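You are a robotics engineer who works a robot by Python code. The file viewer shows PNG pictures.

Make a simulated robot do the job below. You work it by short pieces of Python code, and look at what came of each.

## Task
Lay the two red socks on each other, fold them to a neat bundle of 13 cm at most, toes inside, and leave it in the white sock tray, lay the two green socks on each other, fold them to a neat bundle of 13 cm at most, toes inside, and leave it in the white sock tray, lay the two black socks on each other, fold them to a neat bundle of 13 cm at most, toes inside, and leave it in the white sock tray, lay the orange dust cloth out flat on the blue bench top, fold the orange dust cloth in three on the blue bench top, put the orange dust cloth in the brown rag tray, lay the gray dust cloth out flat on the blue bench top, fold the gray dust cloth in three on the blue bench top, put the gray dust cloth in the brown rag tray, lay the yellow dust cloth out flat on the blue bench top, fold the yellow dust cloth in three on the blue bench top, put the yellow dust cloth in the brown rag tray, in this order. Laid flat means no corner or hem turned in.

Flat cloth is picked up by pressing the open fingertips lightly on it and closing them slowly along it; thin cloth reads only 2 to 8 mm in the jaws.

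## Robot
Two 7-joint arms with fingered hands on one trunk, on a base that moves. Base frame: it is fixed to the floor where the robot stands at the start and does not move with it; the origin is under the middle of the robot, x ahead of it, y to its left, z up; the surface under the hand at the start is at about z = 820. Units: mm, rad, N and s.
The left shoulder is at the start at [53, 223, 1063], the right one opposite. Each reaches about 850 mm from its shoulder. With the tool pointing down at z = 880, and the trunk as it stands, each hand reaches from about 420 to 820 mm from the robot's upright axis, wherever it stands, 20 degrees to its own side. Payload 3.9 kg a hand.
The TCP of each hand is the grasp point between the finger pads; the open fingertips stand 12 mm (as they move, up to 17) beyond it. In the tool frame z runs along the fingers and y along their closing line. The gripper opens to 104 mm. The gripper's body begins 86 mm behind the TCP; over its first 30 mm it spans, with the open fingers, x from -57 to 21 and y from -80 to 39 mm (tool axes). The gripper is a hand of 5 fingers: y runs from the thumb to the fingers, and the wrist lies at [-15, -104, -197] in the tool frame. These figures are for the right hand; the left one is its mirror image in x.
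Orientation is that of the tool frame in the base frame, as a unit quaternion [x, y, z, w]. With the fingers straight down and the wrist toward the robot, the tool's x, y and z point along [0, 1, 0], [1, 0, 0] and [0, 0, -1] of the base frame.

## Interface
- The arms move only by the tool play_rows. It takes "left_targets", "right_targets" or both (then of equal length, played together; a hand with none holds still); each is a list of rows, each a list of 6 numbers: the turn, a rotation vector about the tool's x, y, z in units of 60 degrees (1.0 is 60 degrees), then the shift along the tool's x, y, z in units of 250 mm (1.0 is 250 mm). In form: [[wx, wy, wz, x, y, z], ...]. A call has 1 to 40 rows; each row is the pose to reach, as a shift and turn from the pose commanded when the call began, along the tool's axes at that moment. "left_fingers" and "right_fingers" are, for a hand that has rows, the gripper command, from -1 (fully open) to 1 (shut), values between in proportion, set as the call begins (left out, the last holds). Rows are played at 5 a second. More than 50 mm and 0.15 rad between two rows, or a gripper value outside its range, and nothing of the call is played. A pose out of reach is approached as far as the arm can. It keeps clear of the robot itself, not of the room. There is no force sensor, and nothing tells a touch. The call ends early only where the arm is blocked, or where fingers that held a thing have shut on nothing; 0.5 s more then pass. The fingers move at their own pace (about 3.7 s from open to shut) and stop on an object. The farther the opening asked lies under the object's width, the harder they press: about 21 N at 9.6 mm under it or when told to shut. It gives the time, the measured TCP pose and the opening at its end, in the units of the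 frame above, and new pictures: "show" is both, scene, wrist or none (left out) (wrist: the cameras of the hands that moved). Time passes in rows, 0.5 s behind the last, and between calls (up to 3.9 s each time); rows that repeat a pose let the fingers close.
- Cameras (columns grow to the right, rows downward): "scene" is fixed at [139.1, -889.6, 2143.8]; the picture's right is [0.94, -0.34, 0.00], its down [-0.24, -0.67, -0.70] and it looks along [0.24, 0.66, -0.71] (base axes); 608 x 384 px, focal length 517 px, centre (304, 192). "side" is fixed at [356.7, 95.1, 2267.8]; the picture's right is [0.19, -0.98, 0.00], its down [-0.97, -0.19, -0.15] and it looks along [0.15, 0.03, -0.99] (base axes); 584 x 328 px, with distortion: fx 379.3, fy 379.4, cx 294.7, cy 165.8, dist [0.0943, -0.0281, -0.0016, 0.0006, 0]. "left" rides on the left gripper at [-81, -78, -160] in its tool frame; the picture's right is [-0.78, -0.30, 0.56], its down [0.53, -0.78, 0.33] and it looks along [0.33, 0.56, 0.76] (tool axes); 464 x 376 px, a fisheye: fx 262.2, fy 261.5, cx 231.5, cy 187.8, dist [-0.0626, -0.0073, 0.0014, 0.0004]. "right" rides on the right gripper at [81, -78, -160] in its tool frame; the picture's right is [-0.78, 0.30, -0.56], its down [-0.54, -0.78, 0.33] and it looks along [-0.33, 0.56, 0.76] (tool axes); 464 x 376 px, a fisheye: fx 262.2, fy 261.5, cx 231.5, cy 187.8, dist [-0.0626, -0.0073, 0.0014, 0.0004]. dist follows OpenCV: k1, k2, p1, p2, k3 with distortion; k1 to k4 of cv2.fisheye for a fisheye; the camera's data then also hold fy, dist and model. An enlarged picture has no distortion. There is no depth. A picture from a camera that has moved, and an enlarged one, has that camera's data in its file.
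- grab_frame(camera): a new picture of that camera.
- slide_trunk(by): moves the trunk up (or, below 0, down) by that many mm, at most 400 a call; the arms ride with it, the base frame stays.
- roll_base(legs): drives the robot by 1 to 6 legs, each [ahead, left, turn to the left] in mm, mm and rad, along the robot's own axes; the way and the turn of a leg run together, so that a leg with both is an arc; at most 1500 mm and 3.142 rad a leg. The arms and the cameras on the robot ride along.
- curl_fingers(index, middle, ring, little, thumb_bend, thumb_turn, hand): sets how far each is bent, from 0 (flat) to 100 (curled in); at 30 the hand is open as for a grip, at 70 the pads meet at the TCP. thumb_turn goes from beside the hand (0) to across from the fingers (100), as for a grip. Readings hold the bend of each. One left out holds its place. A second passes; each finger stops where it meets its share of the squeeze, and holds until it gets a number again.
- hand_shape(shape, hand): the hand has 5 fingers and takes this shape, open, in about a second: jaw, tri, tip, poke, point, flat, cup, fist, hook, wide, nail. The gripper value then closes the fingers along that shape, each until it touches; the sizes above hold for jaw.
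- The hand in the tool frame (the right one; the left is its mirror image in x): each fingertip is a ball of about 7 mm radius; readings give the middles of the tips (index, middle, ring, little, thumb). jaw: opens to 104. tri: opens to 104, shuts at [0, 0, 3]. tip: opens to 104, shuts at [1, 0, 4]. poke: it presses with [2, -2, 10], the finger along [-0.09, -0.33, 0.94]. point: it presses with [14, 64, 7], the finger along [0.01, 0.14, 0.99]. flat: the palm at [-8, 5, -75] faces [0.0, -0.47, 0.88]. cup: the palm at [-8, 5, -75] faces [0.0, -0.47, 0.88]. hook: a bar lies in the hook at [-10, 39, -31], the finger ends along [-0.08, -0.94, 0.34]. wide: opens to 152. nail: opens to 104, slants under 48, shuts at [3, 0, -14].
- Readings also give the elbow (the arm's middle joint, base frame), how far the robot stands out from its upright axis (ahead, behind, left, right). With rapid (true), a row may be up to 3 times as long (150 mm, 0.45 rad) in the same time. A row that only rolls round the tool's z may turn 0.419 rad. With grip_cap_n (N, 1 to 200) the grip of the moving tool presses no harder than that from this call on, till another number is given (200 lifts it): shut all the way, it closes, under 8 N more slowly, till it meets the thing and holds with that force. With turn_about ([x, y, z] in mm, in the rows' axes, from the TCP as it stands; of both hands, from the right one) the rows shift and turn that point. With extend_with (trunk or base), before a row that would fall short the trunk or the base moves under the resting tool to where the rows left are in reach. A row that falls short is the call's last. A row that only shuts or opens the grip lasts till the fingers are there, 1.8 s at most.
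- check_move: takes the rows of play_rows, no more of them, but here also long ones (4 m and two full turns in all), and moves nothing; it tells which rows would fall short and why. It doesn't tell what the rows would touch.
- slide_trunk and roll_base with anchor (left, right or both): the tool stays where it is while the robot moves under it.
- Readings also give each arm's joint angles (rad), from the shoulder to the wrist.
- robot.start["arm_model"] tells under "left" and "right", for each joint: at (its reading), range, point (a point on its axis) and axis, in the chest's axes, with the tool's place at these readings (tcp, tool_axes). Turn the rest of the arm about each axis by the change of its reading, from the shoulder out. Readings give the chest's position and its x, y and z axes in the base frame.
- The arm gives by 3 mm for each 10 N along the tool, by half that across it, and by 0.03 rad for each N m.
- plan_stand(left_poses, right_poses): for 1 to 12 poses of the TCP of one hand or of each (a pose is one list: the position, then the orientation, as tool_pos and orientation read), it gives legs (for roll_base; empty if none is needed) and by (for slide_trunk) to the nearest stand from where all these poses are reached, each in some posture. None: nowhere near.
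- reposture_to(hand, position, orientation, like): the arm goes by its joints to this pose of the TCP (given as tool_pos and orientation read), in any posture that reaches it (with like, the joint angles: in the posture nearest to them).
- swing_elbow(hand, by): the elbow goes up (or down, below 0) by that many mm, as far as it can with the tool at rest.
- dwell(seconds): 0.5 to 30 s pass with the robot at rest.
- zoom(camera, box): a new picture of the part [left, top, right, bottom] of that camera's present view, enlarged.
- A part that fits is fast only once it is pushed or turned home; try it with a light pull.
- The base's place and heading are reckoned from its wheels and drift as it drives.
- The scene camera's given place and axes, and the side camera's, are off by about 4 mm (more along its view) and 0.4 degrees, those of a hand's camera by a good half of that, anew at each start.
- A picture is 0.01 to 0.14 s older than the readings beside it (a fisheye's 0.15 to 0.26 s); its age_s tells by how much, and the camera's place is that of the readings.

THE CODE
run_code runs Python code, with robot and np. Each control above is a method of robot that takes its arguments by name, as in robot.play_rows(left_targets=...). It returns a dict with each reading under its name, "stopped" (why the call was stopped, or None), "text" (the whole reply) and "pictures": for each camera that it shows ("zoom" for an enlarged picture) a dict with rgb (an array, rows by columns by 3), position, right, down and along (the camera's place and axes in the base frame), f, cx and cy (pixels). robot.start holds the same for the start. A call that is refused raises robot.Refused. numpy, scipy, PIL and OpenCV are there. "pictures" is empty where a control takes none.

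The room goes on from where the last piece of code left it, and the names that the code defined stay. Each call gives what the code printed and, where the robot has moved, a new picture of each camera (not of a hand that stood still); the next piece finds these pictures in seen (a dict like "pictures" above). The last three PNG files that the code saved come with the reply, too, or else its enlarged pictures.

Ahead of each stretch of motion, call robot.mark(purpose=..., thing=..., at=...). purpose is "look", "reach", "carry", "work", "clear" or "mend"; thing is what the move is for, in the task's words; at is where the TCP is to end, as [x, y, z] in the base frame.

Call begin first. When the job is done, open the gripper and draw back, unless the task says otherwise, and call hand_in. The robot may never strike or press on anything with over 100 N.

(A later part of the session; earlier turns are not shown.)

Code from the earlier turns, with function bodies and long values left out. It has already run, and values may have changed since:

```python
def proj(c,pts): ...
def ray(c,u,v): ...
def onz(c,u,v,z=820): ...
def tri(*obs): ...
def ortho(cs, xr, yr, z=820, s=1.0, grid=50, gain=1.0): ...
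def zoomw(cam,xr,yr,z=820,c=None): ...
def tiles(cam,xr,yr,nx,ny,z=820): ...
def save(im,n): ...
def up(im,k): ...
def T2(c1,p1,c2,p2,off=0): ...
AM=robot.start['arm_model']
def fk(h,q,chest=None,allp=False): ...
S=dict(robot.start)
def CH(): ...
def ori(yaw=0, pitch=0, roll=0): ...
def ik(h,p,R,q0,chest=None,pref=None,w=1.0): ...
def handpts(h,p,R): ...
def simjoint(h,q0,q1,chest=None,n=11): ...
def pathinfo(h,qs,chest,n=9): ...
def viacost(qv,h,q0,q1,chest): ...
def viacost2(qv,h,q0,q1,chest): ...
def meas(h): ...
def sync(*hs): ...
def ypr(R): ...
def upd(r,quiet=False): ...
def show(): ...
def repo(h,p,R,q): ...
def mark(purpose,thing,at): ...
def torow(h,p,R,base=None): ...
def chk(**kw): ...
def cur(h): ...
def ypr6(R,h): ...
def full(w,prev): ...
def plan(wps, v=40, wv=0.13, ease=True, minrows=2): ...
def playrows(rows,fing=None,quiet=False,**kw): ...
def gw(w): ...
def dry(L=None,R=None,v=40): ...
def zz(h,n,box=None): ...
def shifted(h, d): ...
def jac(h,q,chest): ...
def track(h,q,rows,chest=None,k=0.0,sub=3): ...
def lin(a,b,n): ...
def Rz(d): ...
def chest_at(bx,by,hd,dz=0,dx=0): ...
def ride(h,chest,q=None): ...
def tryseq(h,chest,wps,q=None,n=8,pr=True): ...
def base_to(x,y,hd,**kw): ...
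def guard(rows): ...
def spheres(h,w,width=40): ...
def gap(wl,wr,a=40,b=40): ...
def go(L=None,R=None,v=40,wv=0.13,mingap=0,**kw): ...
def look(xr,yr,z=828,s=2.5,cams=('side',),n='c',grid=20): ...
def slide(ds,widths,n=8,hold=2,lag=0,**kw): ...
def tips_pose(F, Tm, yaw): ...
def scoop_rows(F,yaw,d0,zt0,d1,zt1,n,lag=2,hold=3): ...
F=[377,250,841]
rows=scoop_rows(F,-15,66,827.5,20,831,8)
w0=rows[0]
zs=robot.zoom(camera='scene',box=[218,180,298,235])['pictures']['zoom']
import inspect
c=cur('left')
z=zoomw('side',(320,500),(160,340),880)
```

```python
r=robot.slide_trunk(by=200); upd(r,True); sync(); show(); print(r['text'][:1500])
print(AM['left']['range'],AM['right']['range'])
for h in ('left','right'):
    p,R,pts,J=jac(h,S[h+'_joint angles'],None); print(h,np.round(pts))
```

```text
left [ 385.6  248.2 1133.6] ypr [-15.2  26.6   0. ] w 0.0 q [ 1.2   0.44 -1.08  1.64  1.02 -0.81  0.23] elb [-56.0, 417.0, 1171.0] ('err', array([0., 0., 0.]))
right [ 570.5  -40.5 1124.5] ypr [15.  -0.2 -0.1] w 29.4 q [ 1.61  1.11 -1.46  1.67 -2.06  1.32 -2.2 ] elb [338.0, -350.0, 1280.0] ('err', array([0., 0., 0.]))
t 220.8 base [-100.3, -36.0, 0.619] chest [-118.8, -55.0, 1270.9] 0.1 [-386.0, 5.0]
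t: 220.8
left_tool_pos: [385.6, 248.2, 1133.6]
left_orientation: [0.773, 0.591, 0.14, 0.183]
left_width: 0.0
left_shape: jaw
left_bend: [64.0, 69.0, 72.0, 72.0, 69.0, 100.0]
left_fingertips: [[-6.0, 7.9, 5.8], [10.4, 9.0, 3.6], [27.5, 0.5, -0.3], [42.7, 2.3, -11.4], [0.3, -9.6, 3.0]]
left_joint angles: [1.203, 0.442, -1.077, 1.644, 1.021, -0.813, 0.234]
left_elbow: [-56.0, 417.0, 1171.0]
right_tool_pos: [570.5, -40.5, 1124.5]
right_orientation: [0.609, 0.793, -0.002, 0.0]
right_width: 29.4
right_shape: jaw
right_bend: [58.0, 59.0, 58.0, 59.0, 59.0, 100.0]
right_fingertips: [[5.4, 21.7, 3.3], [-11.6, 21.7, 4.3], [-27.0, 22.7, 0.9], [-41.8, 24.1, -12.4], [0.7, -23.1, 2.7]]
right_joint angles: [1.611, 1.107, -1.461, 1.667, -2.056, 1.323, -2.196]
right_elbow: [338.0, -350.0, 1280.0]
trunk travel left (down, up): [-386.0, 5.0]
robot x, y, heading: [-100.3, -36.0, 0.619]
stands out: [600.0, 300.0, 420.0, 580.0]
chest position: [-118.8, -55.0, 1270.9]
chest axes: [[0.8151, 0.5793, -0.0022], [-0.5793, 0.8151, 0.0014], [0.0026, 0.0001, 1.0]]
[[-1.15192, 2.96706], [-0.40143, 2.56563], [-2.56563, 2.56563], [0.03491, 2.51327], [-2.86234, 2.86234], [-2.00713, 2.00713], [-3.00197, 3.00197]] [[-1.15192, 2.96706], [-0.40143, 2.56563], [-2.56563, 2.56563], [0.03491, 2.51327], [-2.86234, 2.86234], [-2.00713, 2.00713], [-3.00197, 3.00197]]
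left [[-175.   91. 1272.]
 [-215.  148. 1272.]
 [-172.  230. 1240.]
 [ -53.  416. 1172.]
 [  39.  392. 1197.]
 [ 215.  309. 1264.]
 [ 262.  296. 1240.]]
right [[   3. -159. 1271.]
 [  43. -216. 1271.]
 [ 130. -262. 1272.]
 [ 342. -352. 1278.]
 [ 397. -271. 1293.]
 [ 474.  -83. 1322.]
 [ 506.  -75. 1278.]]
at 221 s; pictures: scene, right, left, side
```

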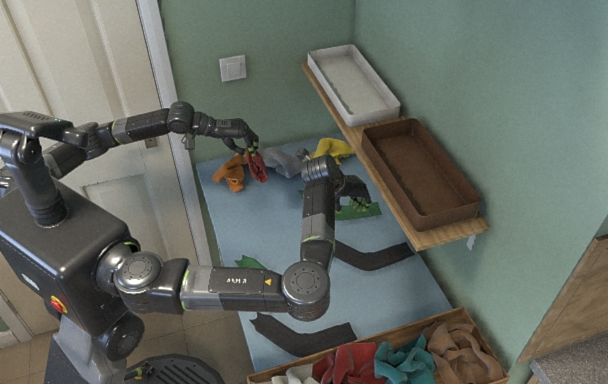

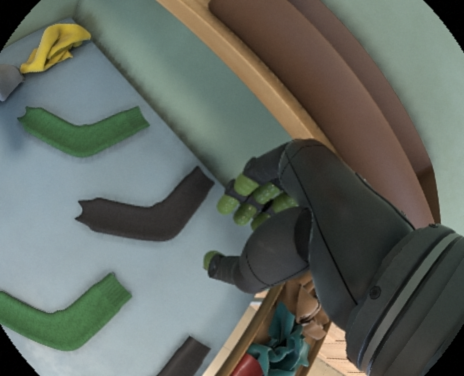

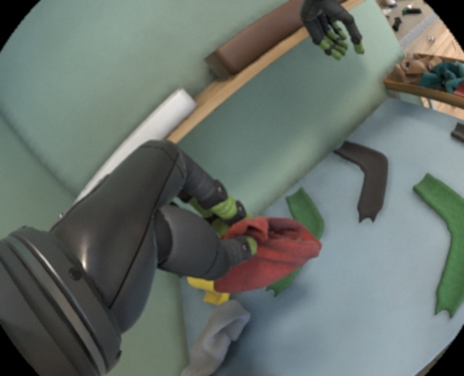

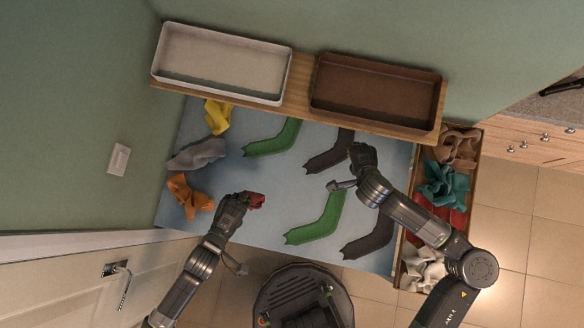

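```python
for st in [(40,100,15),(40,100,0),(50,40,0),(40,60,10)]:
    print(st); ch=chest_at(*st)
    print(' ride',ride('left',ch).round(),ride('right',ch).round())
    for y,yaw in ((490,0),(385,-10),(280,-15)):
        tryseq('left',ch,[[600,y-40,1340,yaw,40,0],[770,y,1325,yaw,35,0],[755,y,1202,yaw,12,0]])
z=zoomw('side',(650,870),(180,600),1210); save(up(z['rgb'],2),'a')
z=zoomw('scene',(650,870),(180,600),1210); save(up(z['rgb'],2),'b')
ims=look((640,880),(180,620),z=1227,cams=('side','scene'),s=1.8)
```

```text
(40, 100, 15)
 ride [ 595.  195. 1135.  -36.   27.    0.] [ 667. -140. 1125.   -5.   -0.   -0.]
  left [ 600.  450. 1340.    0.   40.    0.] q [ 1.4   0.76 -0.82  1.68  0.82 -1.03  0.55] elb [ 180.  584. 1245.] ymax 584.0 zmin 1179.0 wr [ 393.  465. 1424.] err 0
  left [ 770.  490. 1325.    0.   35.    0.] q [ 1.69  0.21 -0.84  0.41  1.12 -0.72 -0.22] elb [ 292.  446. 1324.] ymax 575.0 zmin 1248.0 wr [ 571.  505. 1427.] err 0
  left [ 755.  490. 1202.    0.   12.    0.] q [ 1.67  0.12 -0.96  0.2   1.17 -0.95 -0.26] elb [ 305.  418. 1317.] ymax 441.0 zmin 1317.0 wr [ 592.  499. 1370.] err 20
  left [ 600.  345. 1340.  -10.   40.    0.] q [ 1.42  0.62 -0.85  1.74  0.83 -1.05  0.57] elb [ 215.  556. 1245.] ymax 556.0 zmin 1179.0 wr [ 399.  396. 1424.] err 0
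  left [ 770.  385. 1325.  -10.   35.    0.] q [ 1.64  0.18 -0.88  0.62  1.15 -0.76 -0.13] elb [ 298.  437. 1307.] ymax 548.0 zmin 1248.0 wr [ 577.  434. 1427.] err 0
  left [ 755.  385. 1202.  -10.   12.    0.] q [ 1.69 -0.02 -0.92  0.15  1.21 -0.96 -0.35] elb [ 316.  373. 1322.] ymax 434.0 zmin 1306.0 wr [ 610.  423. 1372.] err 6
  left [ 600.  240. 1340.  -15.   40.    0.] q [ 1.45  0.42 -0.9   1.75  0.72 -1.12  0.67] elb [ 260.  507. 1247.] ymax 513.0 zmin 1179.0 wr [ 404.  308. 1424.] err 0
  left [ 770.  280. 1325.  -15.   35.    0.] q [ 1.63  0.07 -0.91  0.7   1.06 -0.77  0.01] elb [ 311.  403. 1303.] ymax 501.0 zmin 1250.0 wr [ 582.  346. 1427.] err 0
  left [ 755.  280. 1202.  -15.   12.    0.] q [ 1.72 -0.21 -0.91  0.06  1.2  -0.93 -0.33] elb [ 320.  313. 1331.] ymax 400.0 zmin 1302.0 wr [ 620.  331. 1373.] err 1
(40, 100, 0)
 ride [ 600.   48. 1135.  -51.   27.    0.] [ 583. -294. 1125.  -20.   -0.   -0.]
  left [ 600.  450. 1340.    0.   40.    0.] q [ 1.29  1.16 -0.69  1.9   0.86 -1.08  0.65] elb [ 195.  611. 1248.] ymax 611.0 zmin 1177.0 wr [ 393.  465. 1424.] err 0
  left [ 770.  490. 1325.    0.   35.    0.] q [ 1.52  0.71 -0.81  1.    0.93 -0.89  0.14] elb [ 311.  520. 1272.] ymax 604.0 zmin 1246.0 wr [ 571.  505. 1427.] err 0
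  left [ 755.  490. 1202.    0.   12.    0.] q [ 1.5   0.63 -0.88  0.78  1.02 -1.11  0.03] elb [ 328.  495. 1266.] ymax 519.0 zmin 1266.0 wr [ 612.  505. 1373.] err 0
  left [ 600.  345. 1340.  -10.   40.    0.] q [ 1.34  0.99 -0.74  1.96  0.84 -1.14  0.68] elb [ 244.  582. 1242.] ymax 582.0 zmin 1177.0 wr [ 399.  396. 1424.] err 0
  left [ 770.  385. 1325.  -10.   35.    0.] q [ 1.51  0.63 -0.84  1.1   0.98 -0.9   0.16] elb [ 327.  498. 1268.] ymax 575.0 zmin 1242.0 wr [ 577.  434. 1427.] err 0
  left [ 755.  385. 1202.  -10.   12.    0.] q [ 1.49  0.56 -0.93  0.92  1.06 -1.13  0.07] elb [ 340.  475. 1260.] ymax 497.0 zmin 1260.0 wr [ 617.  425. 1373.] err 0
  left [ 600.  240. 1340.  -15.   40.    0.] q [ 1.39  0.75 -0.81  1.97  0.71 -1.25  0.77] elb [ 303.  528. 1242.] ymax 528.0 zmin 1177.0 wr [ 404.  308. 1424.] err 0
  left [ 770.  280. 1325.  -15.   35.    0.] q [ 1.52  0.5  -0.88  1.14  0.89 -0.92  0.28] elb [ 349.  459. 1269.] ymax 523.0 zmin 1242.0 wr [ 582.  346. 1427.] err 0
  left [ 755.  280. 1202.  -15.   12.    0.] q [ 1.49  0.42 -0.96  0.97  1.01 -1.14  0.18] elb [ 360.  434. 1258.] ymax 457.0 zmin 1258.0 wr [ 621.  331. 1373.] err 0
(50, 40, 0)
 ride [ 610.  -12. 1135.  -51.   27.    0.] [ 593. -354. 1125.  -20.   -0.   -0.]
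  left [ 600.  450. 1340.    0.   40.    0.] q [ 1.24  1.3  -0.67  1.82  1.02 -0.94  0.52] elb [ 163.  569. 1256.] ymax 569.0 zmin 1177.0 wr [ 393.  465. 1424.] err 0
  left [ 770.  490. 1325.    0.   35.    0.] q [ 1.53  0.77 -0.77  0.89  1.07 -0.87 -0.06] elb [ 309.  474. 1278.] ymax 561.0 zmin 1250.0 wr [ 571.  505. 1427.] err 0
  left [ 755.  490. 1202.    0.   12.    0.] q [ 1.54  0.67 -0.86  0.64  1.1  -1.09 -0.16] elb [ 331.  447. 1276.] ymax 473.0 zmin 1275.0 wr [ 612.  505. 1373.] err 0
  left [ 600.  345. 1340.  -10.   40.    0.] q [ 1.29  1.15 -0.69  1.92  1.   -1.01  0.56] elb [ 207.  550. 1247.] ymax 550.0 zmin 1178.0 wr [ 399.  396. 1424.] err 0
  left [ 770.  385. 1325.  -10.   35.    0.] q [ 1.5   0.72 -0.8   1.05  1.11 -0.89  0.  ] elb [ 320.  461. 1269.] ymax 543.0 zmin 1245.0 wr [ 577.  434. 1427.] err 0
  left [ 755.  385. 1202.  -10.   12.    0.] q [ 1.49  0.64 -0.91  0.88  1.15 -1.13 -0.06] elb [ 335.  440. 1261.] ymax 461.0 zmin 1261.0 wr [ 617.  425. 1373.] err 0
  left [ 600.  240. 1340.  -15.   40.    0.] q [ 1.35  0.92 -0.75  1.99  0.85 -1.15  0.69] elb [ 270.  509. 1241.] ymax 509.0 zmin 1177.0 wr [ 404.  308. 1424.] err 0
  left [ 770.  280. 1325.  -15.   35.    0.] q [ 1.5   0.61 -0.84  1.16  1.01 -0.91  0.16] elb [ 340.  432. 1265.] ymax 503.0 zmin 1241.0 wr [ 582.  346. 1427.] err 0
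  left [ 755.  280. 1202.  -15.   12.    0.] q [ 1.47  0.54 -0.94  1.01  1.09 -1.14  0.09] elb [ 353.  411. 1256.] ymax 431.0 zmin 1256.0 wr [ 621.  331. 1373.] err 0
(40, 60, 10)
 ride [ 601.  106. 1135.  -41.   27.    0.] [ 643. -234. 1125.  -10.   -0.   -0.]
  left [ 600.  450. 1340.    0.   40.    0.] q [ 1.37  0.95 -0.77  1.69  0.92 -0.98  0.48] elb [ 169.  564. 1245.] ymax 564.0 zmin 1179.0 wr [ 393.  465. 1424.] err 0
  left [ 770.  490. 1325.    0.   35.    0.] q [ 1.67  0.39 -0.82  0.49  1.15 -0.76 -0.25] elb [ 298.  437. 1315.] ymax 556.0 zmin 1247.0 wr [ 571.  505. 1427.] err 0
  left [ 755.  490. 1202.    0.   12.    0.] q [ 1.69  0.24 -0.9   0.14  1.18 -0.96 -0.37] elb [ 318.  393. 1322.] ymax 434.0 zmin 1315.0 wr [ 598.  499. 1371.] err 15
  left [ 600.  345. 1340.  -10.   40.    0.] q [ 1.38  0.82 -0.8   1.77  0.92 -1.01  0.52] elb [ 205.  542. 1243.] ymax 542.0 zmin 1179.0 wr [ 399.  396. 1424.] err 0
  left [ 770.  385. 1325.  -10.   35.    0.] q [ 1.61  0.37 -0.86  0.72  1.17 -0.8  -0.15] elb [ 303.  431. 1296.] ymax 534.0 zmin 1245.0 wr [ 577.  434. 1427.] err 0
  left [ 755.  385. 1202.  -10.   12.    0.] q [ 1.63  0.2  -0.93  0.35  1.2  -1.01 -0.3 ] elb [ 325.  381. 1304.] ymax 429.0 zmin 1295.0 wr [ 617.  425. 1373.] err 0
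  left [ 600.  240. 1340.  -15.   40.    0.] q [ 1.42  0.62 -0.85  1.82  0.79 -1.1   0.64] elb [ 254.  499. 1243.] ymax 499.0 zmin 1179.0 wr [ 404.  308. 1424.] err 0
  left [ 770.  280. 1325.  -15.   35.    0.] q [ 1.59  0.27 -0.9   0.84  1.07 -0.81  0.02] elb [ 318.  403. 1290.] ymax 492.0 zmin 1245.0 wr [ 582.  346. 1427.] err 0
  left [ 755.  280. 1202.  -15.   12.    0.] q [ 1.58  0.15 -0.97  0.57  1.14 -1.04 -0.1 ] elb [ 332.  363. 1288.] ymax 401.0 zmin 1286.0 wr [ 621.  332. 1373.] err 0
at 227 s; pictures: a.png, b.png, c.png
```

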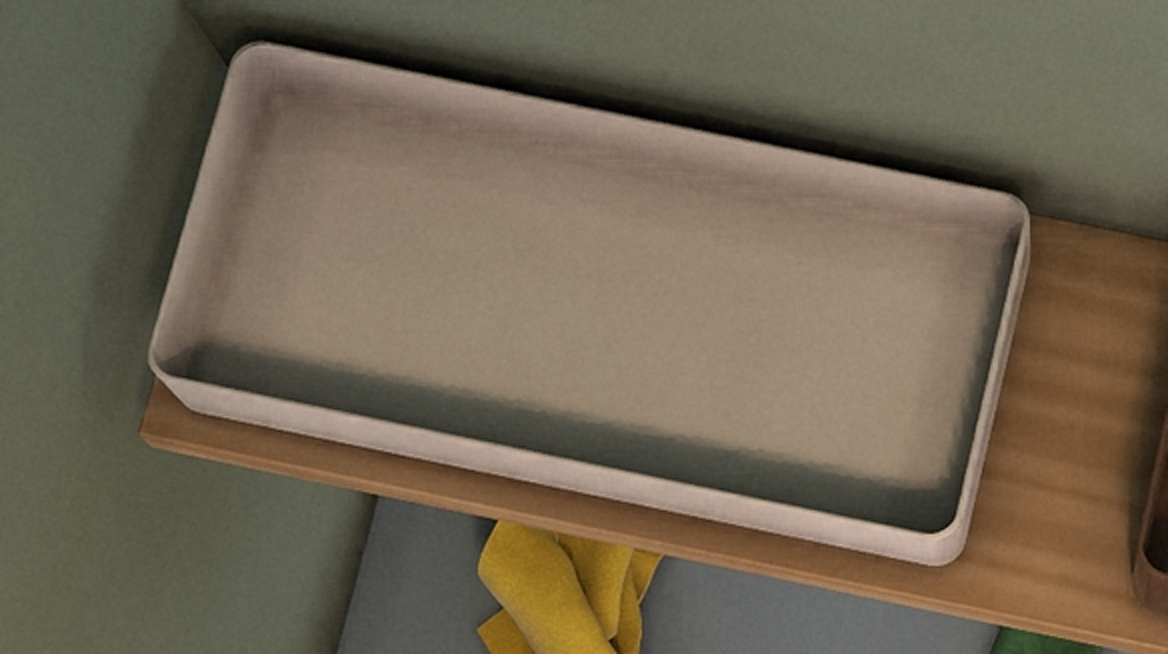

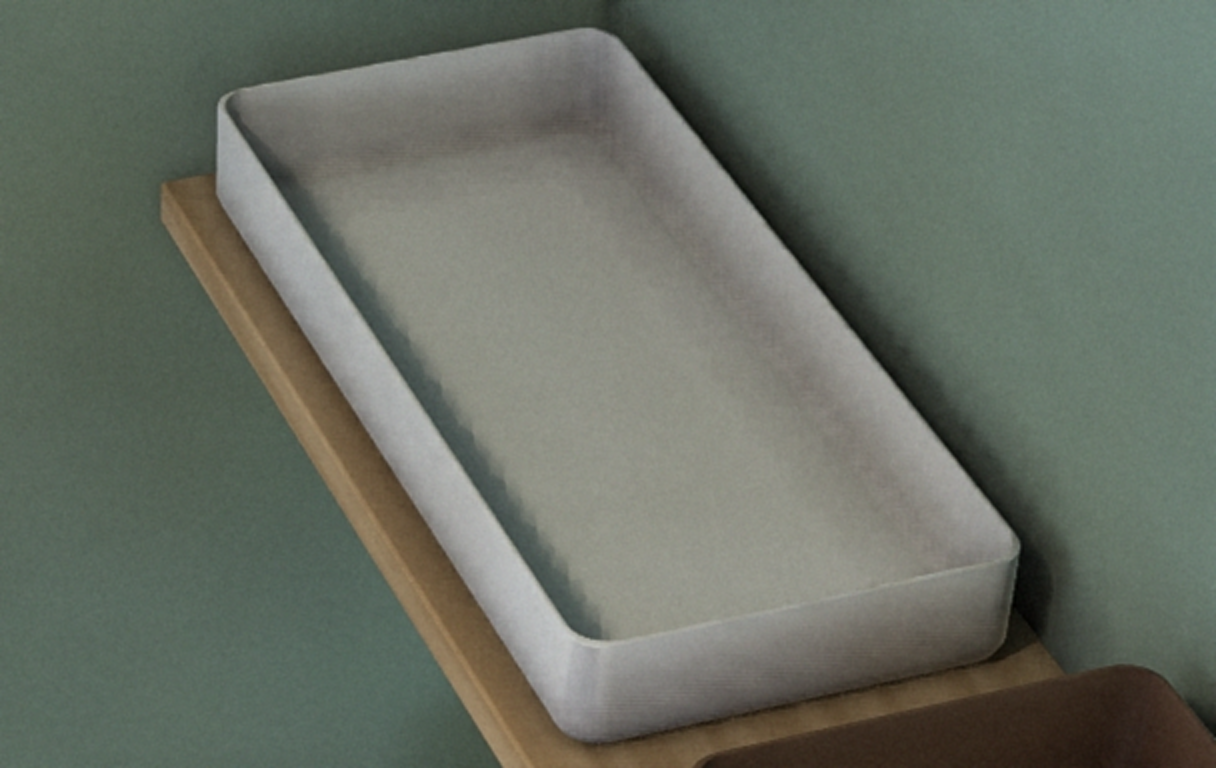

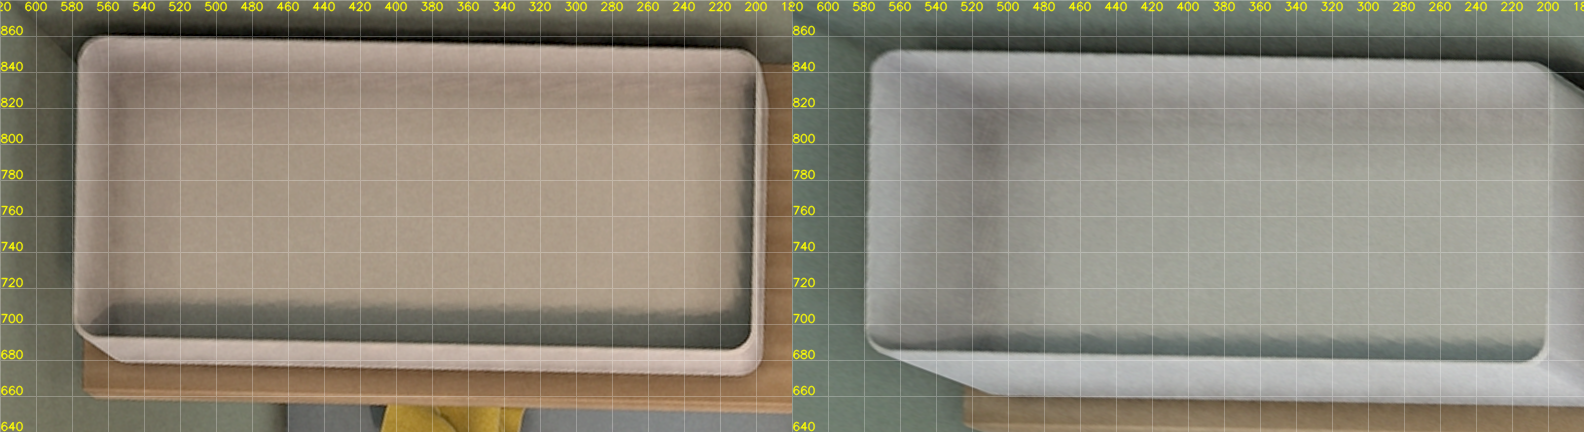

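```python
go(L=[[385,275,1355,8,40,0]],R=[[480,-40,1135,25,0,0]],v=40,quiet=True)
base_to(35,85,0)
z=zoomw('side',(500,870),(-100,600),1300); save(up(z['rgb'],2),'a')
zz('left','b',[80,60,380,360])
```

```text
left [ 614.    59.4 1355.8] ypr [-27.   40.1   0. ] w 0.0 q [ 1.5   0.34 -0.91  1.72  0.64 -1.2   0.74] elb [365.0, 402.0, 1261.0] ('err', array([0., 0., 0.]))
right [ 510.1 -251.7 1135.8] ypr [-10.4   0.2   0. ] w 29.4 q [ 1.62  1.24 -1.42  2.01 -2.01  1.36 -2.17] elb [177.0, -442.0, 1282.0] ('err', array([0., 0., 0.]))
t 238.7 base [38.1, 84.4, 0.0] chest [12.5, 82.6, 1271.8] 0.1 [-386.0, 5.0]
at 240 s; pictures: scene, right, left, side, a.png, b.png
```

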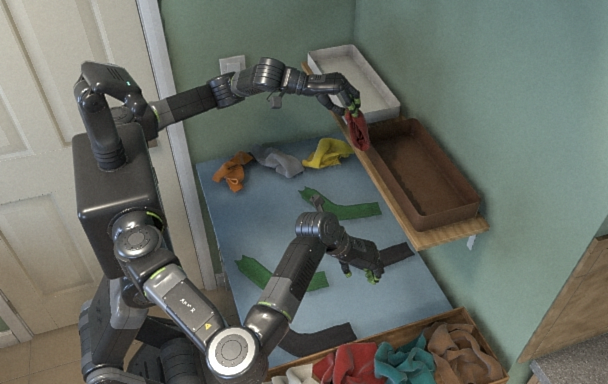

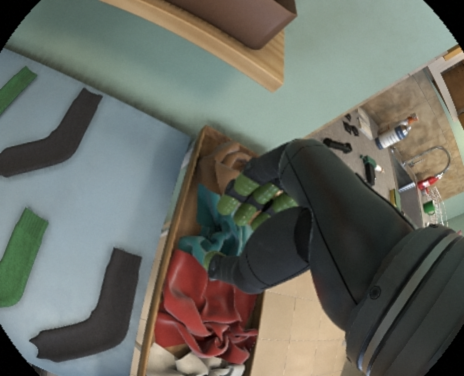

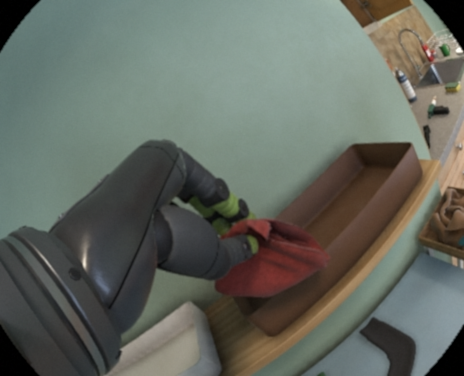

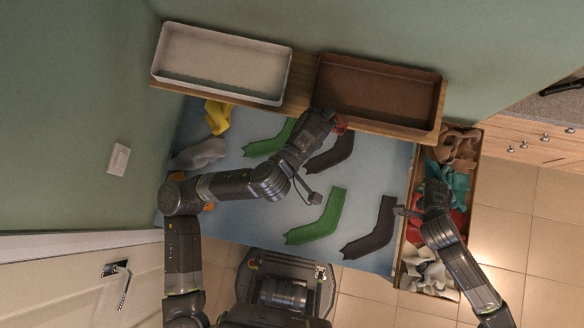

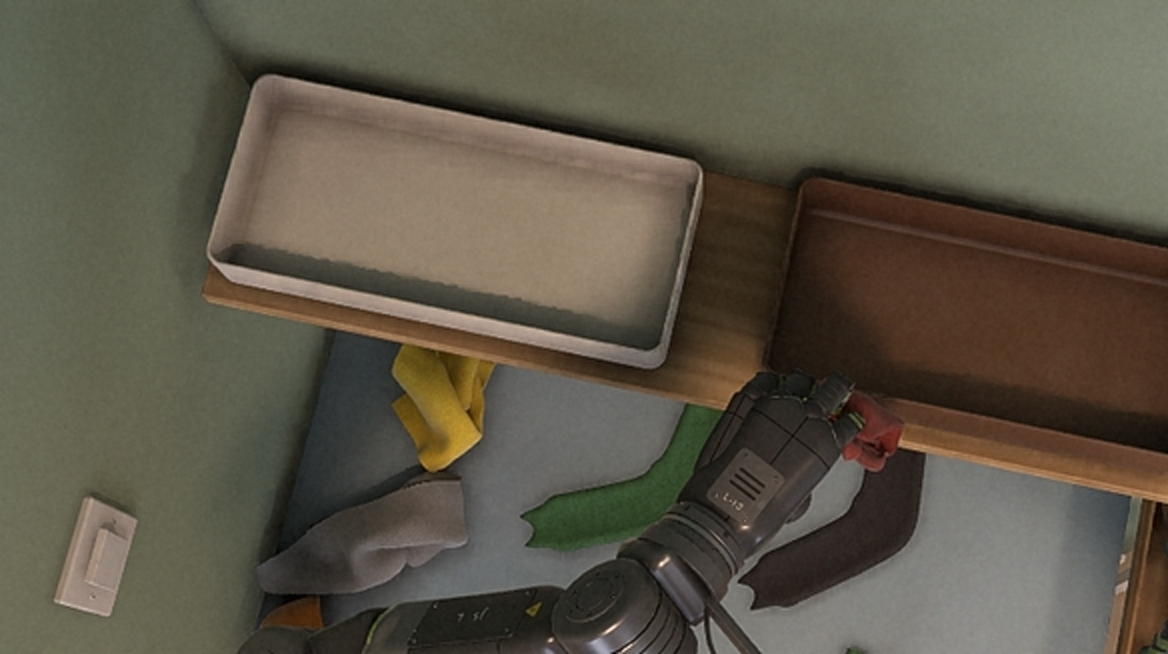

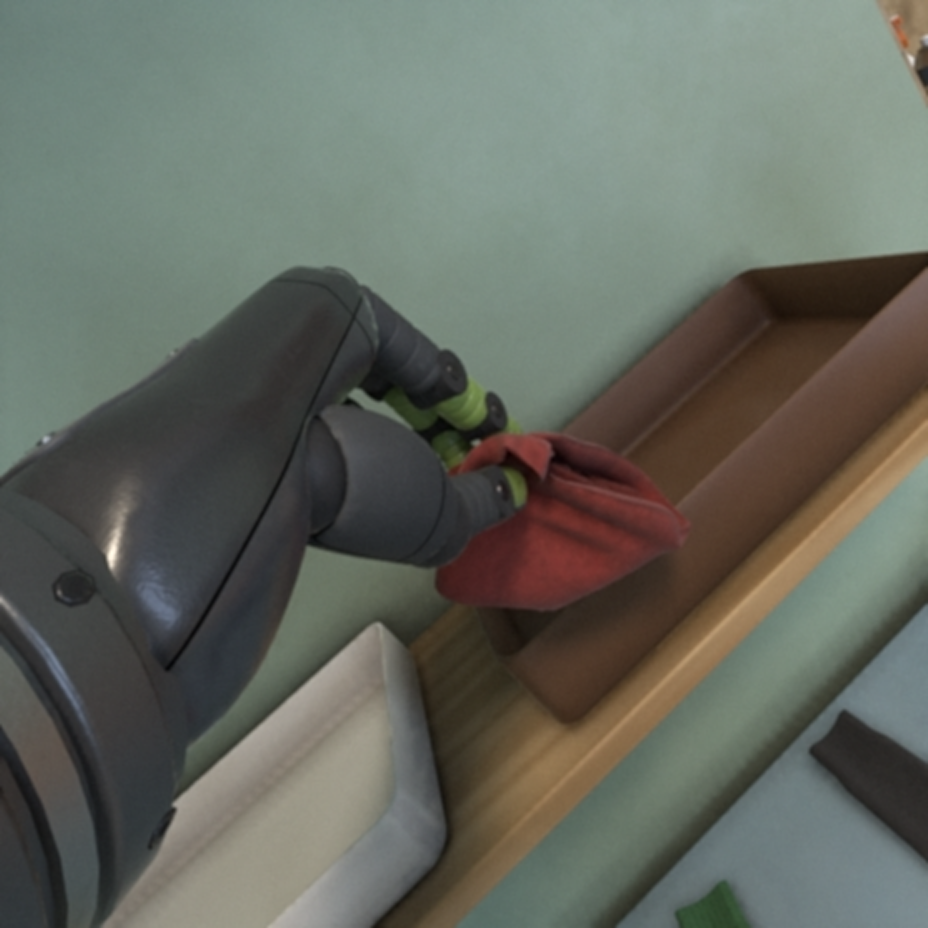

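```python
print(guard(plan({'left':[[740,260,1350,-12,36,0],[790,495,1310,2,30,0]]},40)))
o=track('left',S['left_joint angles'],plan({'left':[[740,260,1350,-12,36,0],[790,495,1310,2,30,0]]},40)['left']); print(np.round([x[1] for x in o]).tolist()); print(np.round([x[2] for x in o])[-1])
go(L=[[740,260,1350,-12,36,0],[790,495,1310,2,30,0]],v=36)
ims=look((640,880),(380,620),z=1227,cams=('side','left','scene'),s=2)
z=zoomw('scene',(680,870),(400,600),1250); save(up(z['rgb'],2),'a')
zz('left','b',[80,60,380,360])
```

```text
[]
[[363.0, 407.0, 1261.0], [359.0, 418.0, 1262.0], [356.0, 427.0, 1263.0], [352.0, 435.0, 1265.0], [349.0, 443.0, 1268.0], [346.0, 450.0, 1270.0], [342.0, 457.0, 1273.0], [338.0, 463.0, 1275.0], [335.0, 469.0, 1278.0], [333.0, 473.0, 1280.0], [331.0, 476.0, 1284.0], [330.0, 477.0, 1288.0], [329.0, 477.0, 1293.0], [330.0, 477.0, 1296.0]]
[ 601.  503. 1429.]
left [ 790.1  495.3 1310.6] ypr [ 2.1 30.3  0.2] w 0.0 q [ 1.61  0.61 -0.84  0.74  0.96 -0.9   0.02] elb [327.0, 482.0, 1295.0] ('err', array([0.1, 0.3, 0.6]))
right [ 510.2 -250.9 1135.9] ypr [-10.4   0.2   0. ] w 29.4 q [ 1.62  1.24 -1.42  2.01 -2.    1.36 -2.17] elb [176.0, -442.0, 1281.0] ('err', array([0.1, 0.8, 0.1]))
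t 248.0 base [38.1, 84.4, 0.0] chest [13.0, 84.0, 1270.9] 0.1 [-386.0, 5.0]
at 250 s; pictures: scene, left, side, c.png, a.png, b.png
```

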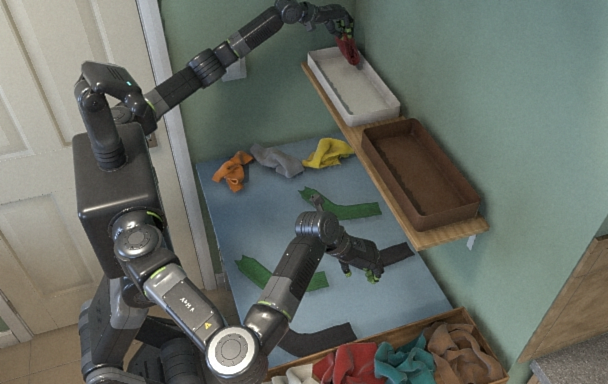

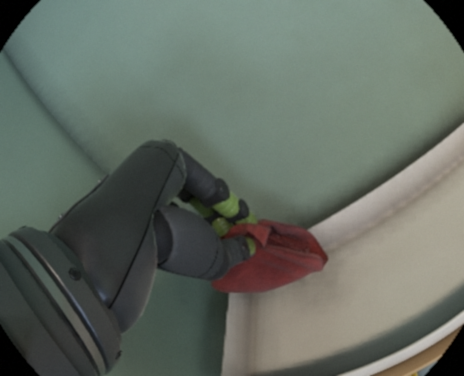

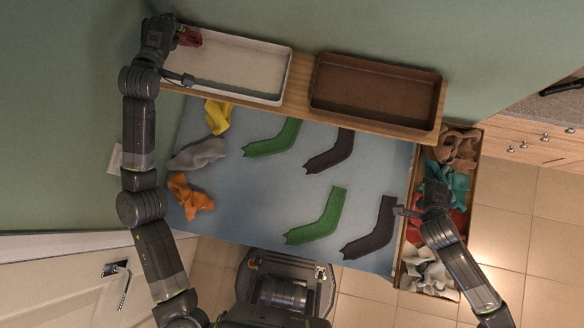

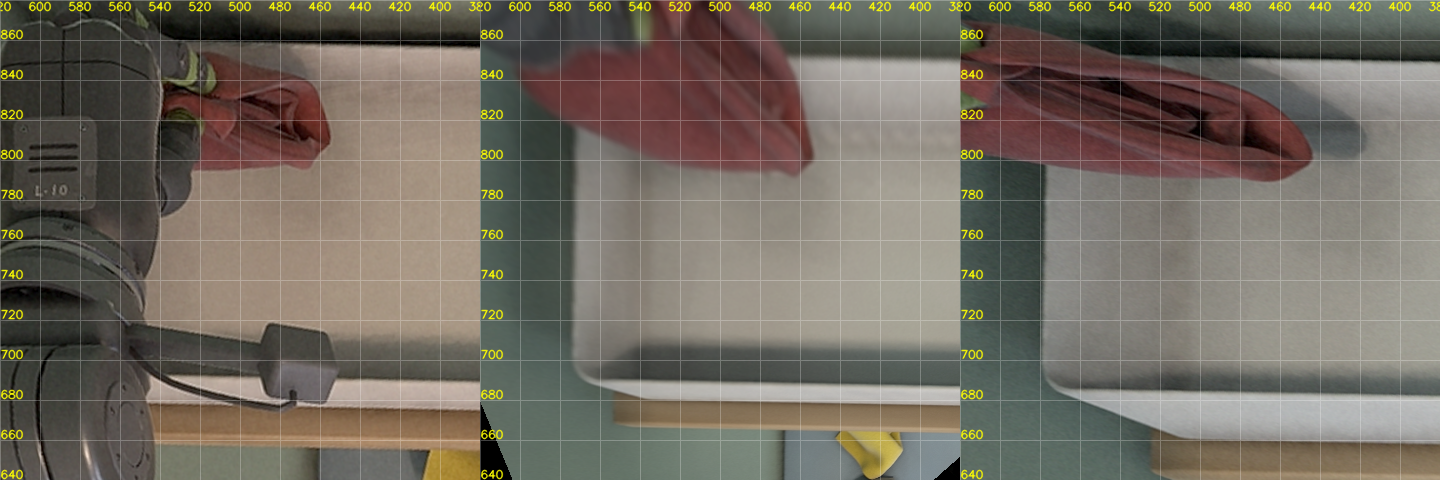

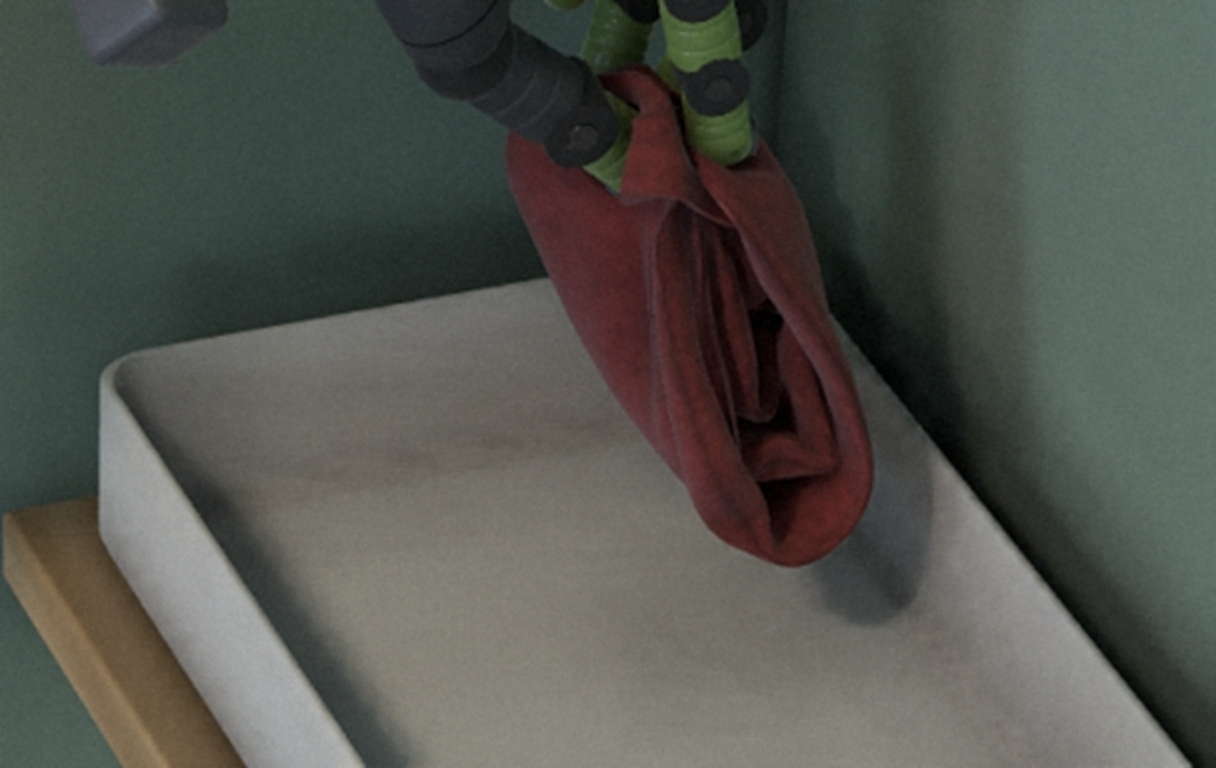

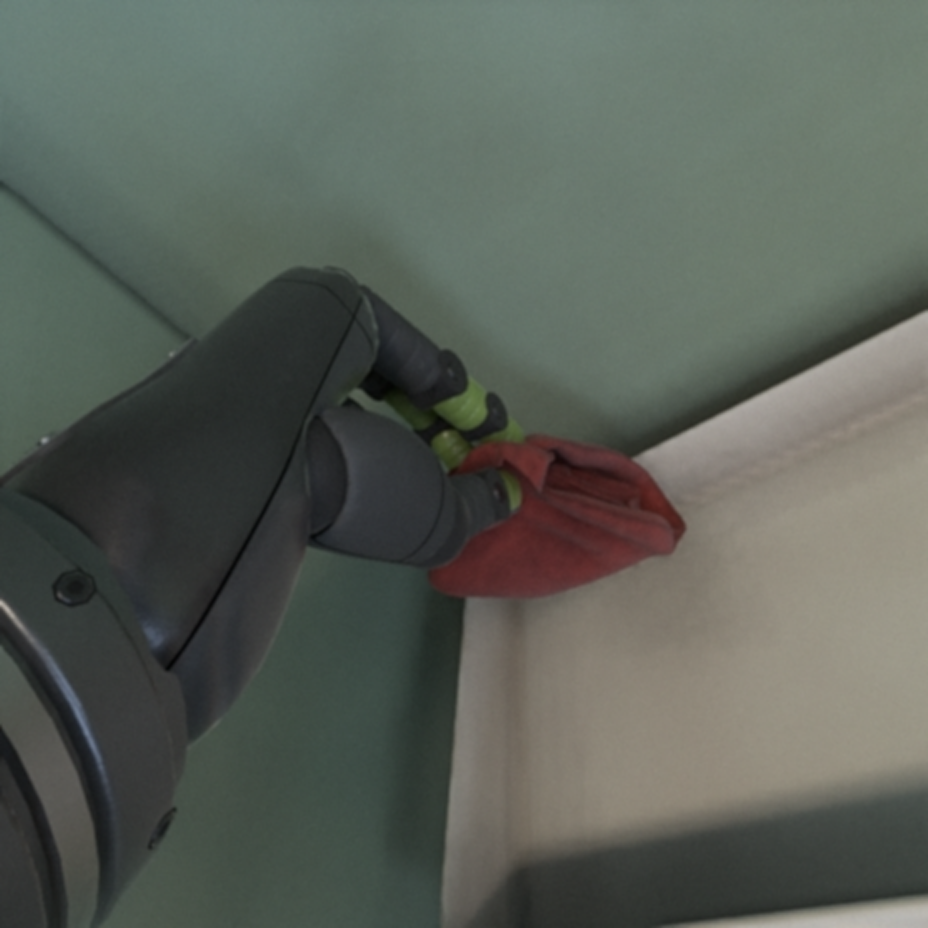

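```python
go(L=[[808,500,1283,2,28,0],[801,500,1258,2,24,0],[781,500,1226,2,19,0],[758,500,1205,2,15,0]],v=14)
z=zoomw('scene',(680,870),(400,600),1230); save(up(z['rgb'],2),'a')
zz('left','b',[80,60,380,360])
```

```text
left [ 758.3  499.6 1207.7] ypr [ 2.2 15.4  0.1] w 0.0 q [ 1.48  0.65 -0.84  0.79  0.97 -1.06  0.04] elb [321.0, 493.0, 1261.0] ('err', array([ 0.3, -0.4,  2.7]))
right [ 510.1 -251.3 1135.9] ypr [-10.4   0.2   0. ] w 29.4 q [ 1.62  1.24 -1.42  2.01 -2.    1.36 -2.17] elb [177.0, -442.0, 1281.0] ('err', array([0. , 0.4, 0.1]))
t 257.1 base [38.1, 84.4, 0.0] chest [12.4, 83.7, 1271.1] 0.1 [-386.0, 5.0]
at 257 s; pictures: scene, left, side, a.png, b.png
```

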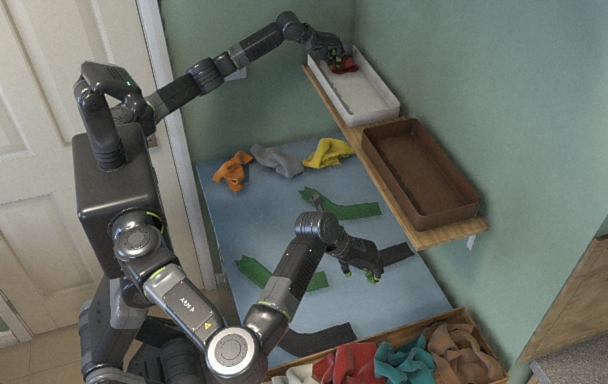

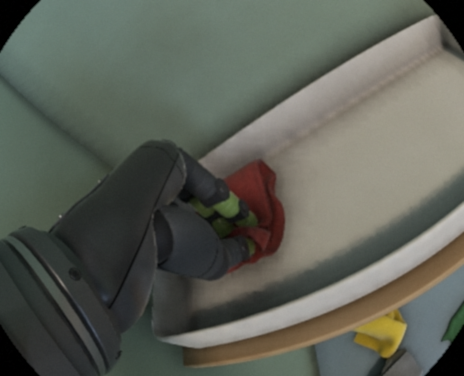

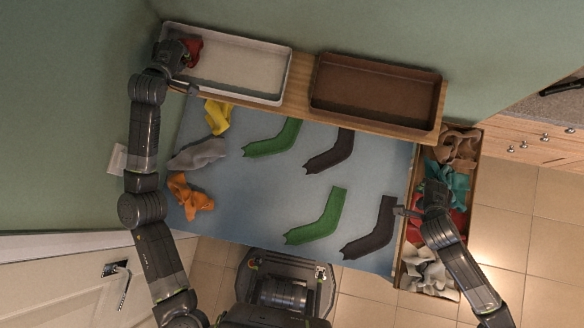

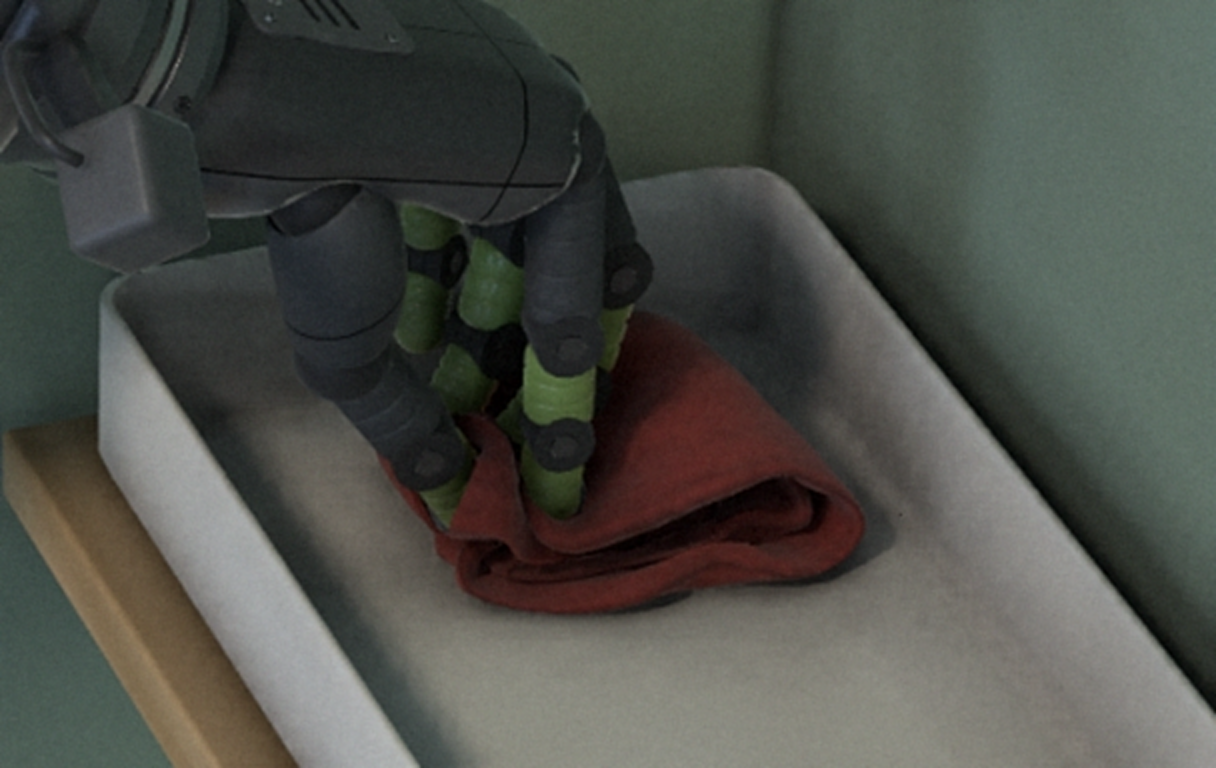

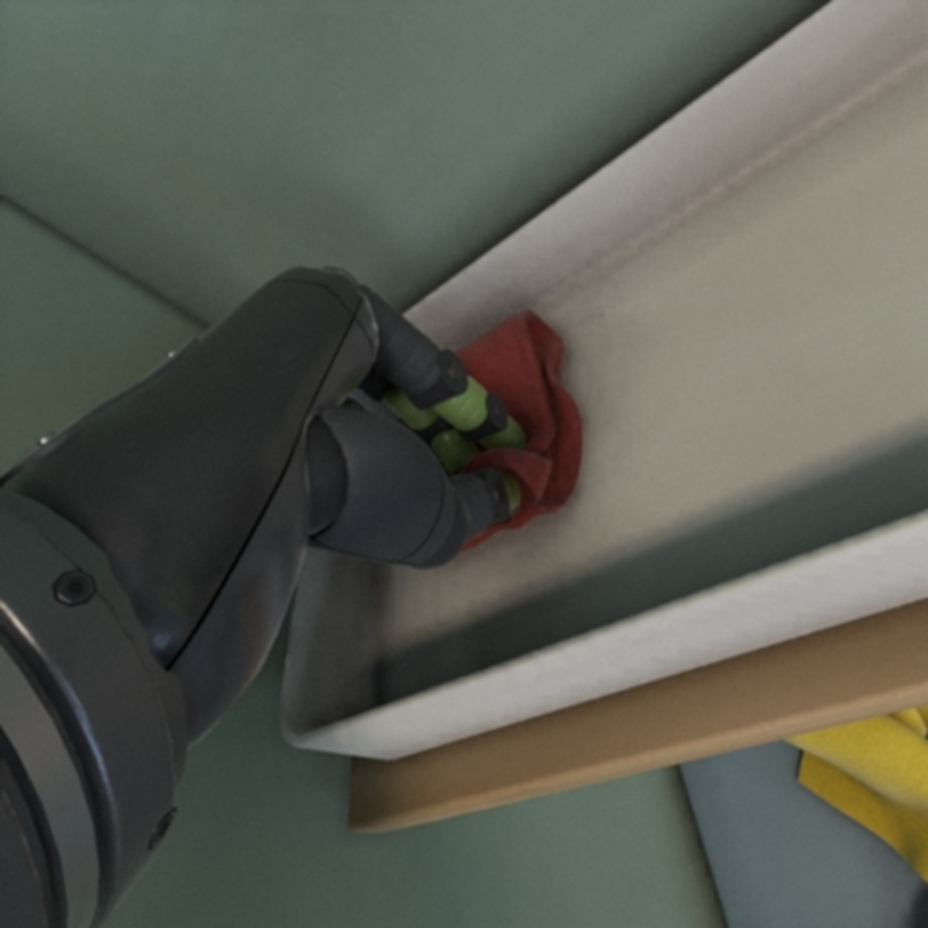

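```python
mark('clear','red socks',[690,430,1300])
c=cur('left')
rows=np.array([c+np.array([-11,0,5,0,0,0])*s for s in (0.1,.3,.55,.8,1,1)])
playrows({'left':rows},{'left':gw(26)},quiet=True)
go(L=[[745,500,1240,2,15,0],[725,470,1290,0,20,0]],v=[14,30])
z=zoomw('scene',(680,870),(400,600),1210); save(up(z['rgb'],2),'a')
zz('left','b',[80,60,380,360])
ims=look((680,880),(410,590),z=1195,cams=('side','left','scene'),s=3)
```

```text
left [ 724.9  470.3 1289.9] ypr [ 0.4 20.   0.2] w 26.1 q [ 1.53  0.72 -0.8   1.07  0.95 -1.2   0.17] elb [306.0, 513.0, 1275.0] ('err', array([-0.1,  0.3, -0.1]))
right [ 510.2 -251.  1136. ] ypr [-10.4   0.2   0. ] w 29.4 q [ 1.62  1.24 -1.42  2.01 -2.    1.36 -2.17] elb [177.0, -442.0, 1281.0] ('err', array([0.1, 0.7, 0.2]))
t 260.2 base [38.1, 84.4, 0.0] chest [12.5, 84.0, 1271.0] 0.1 [-386.0, 5.0]
at 260 s; pictures: scene, left, side, a.png, b.png, c.png
```

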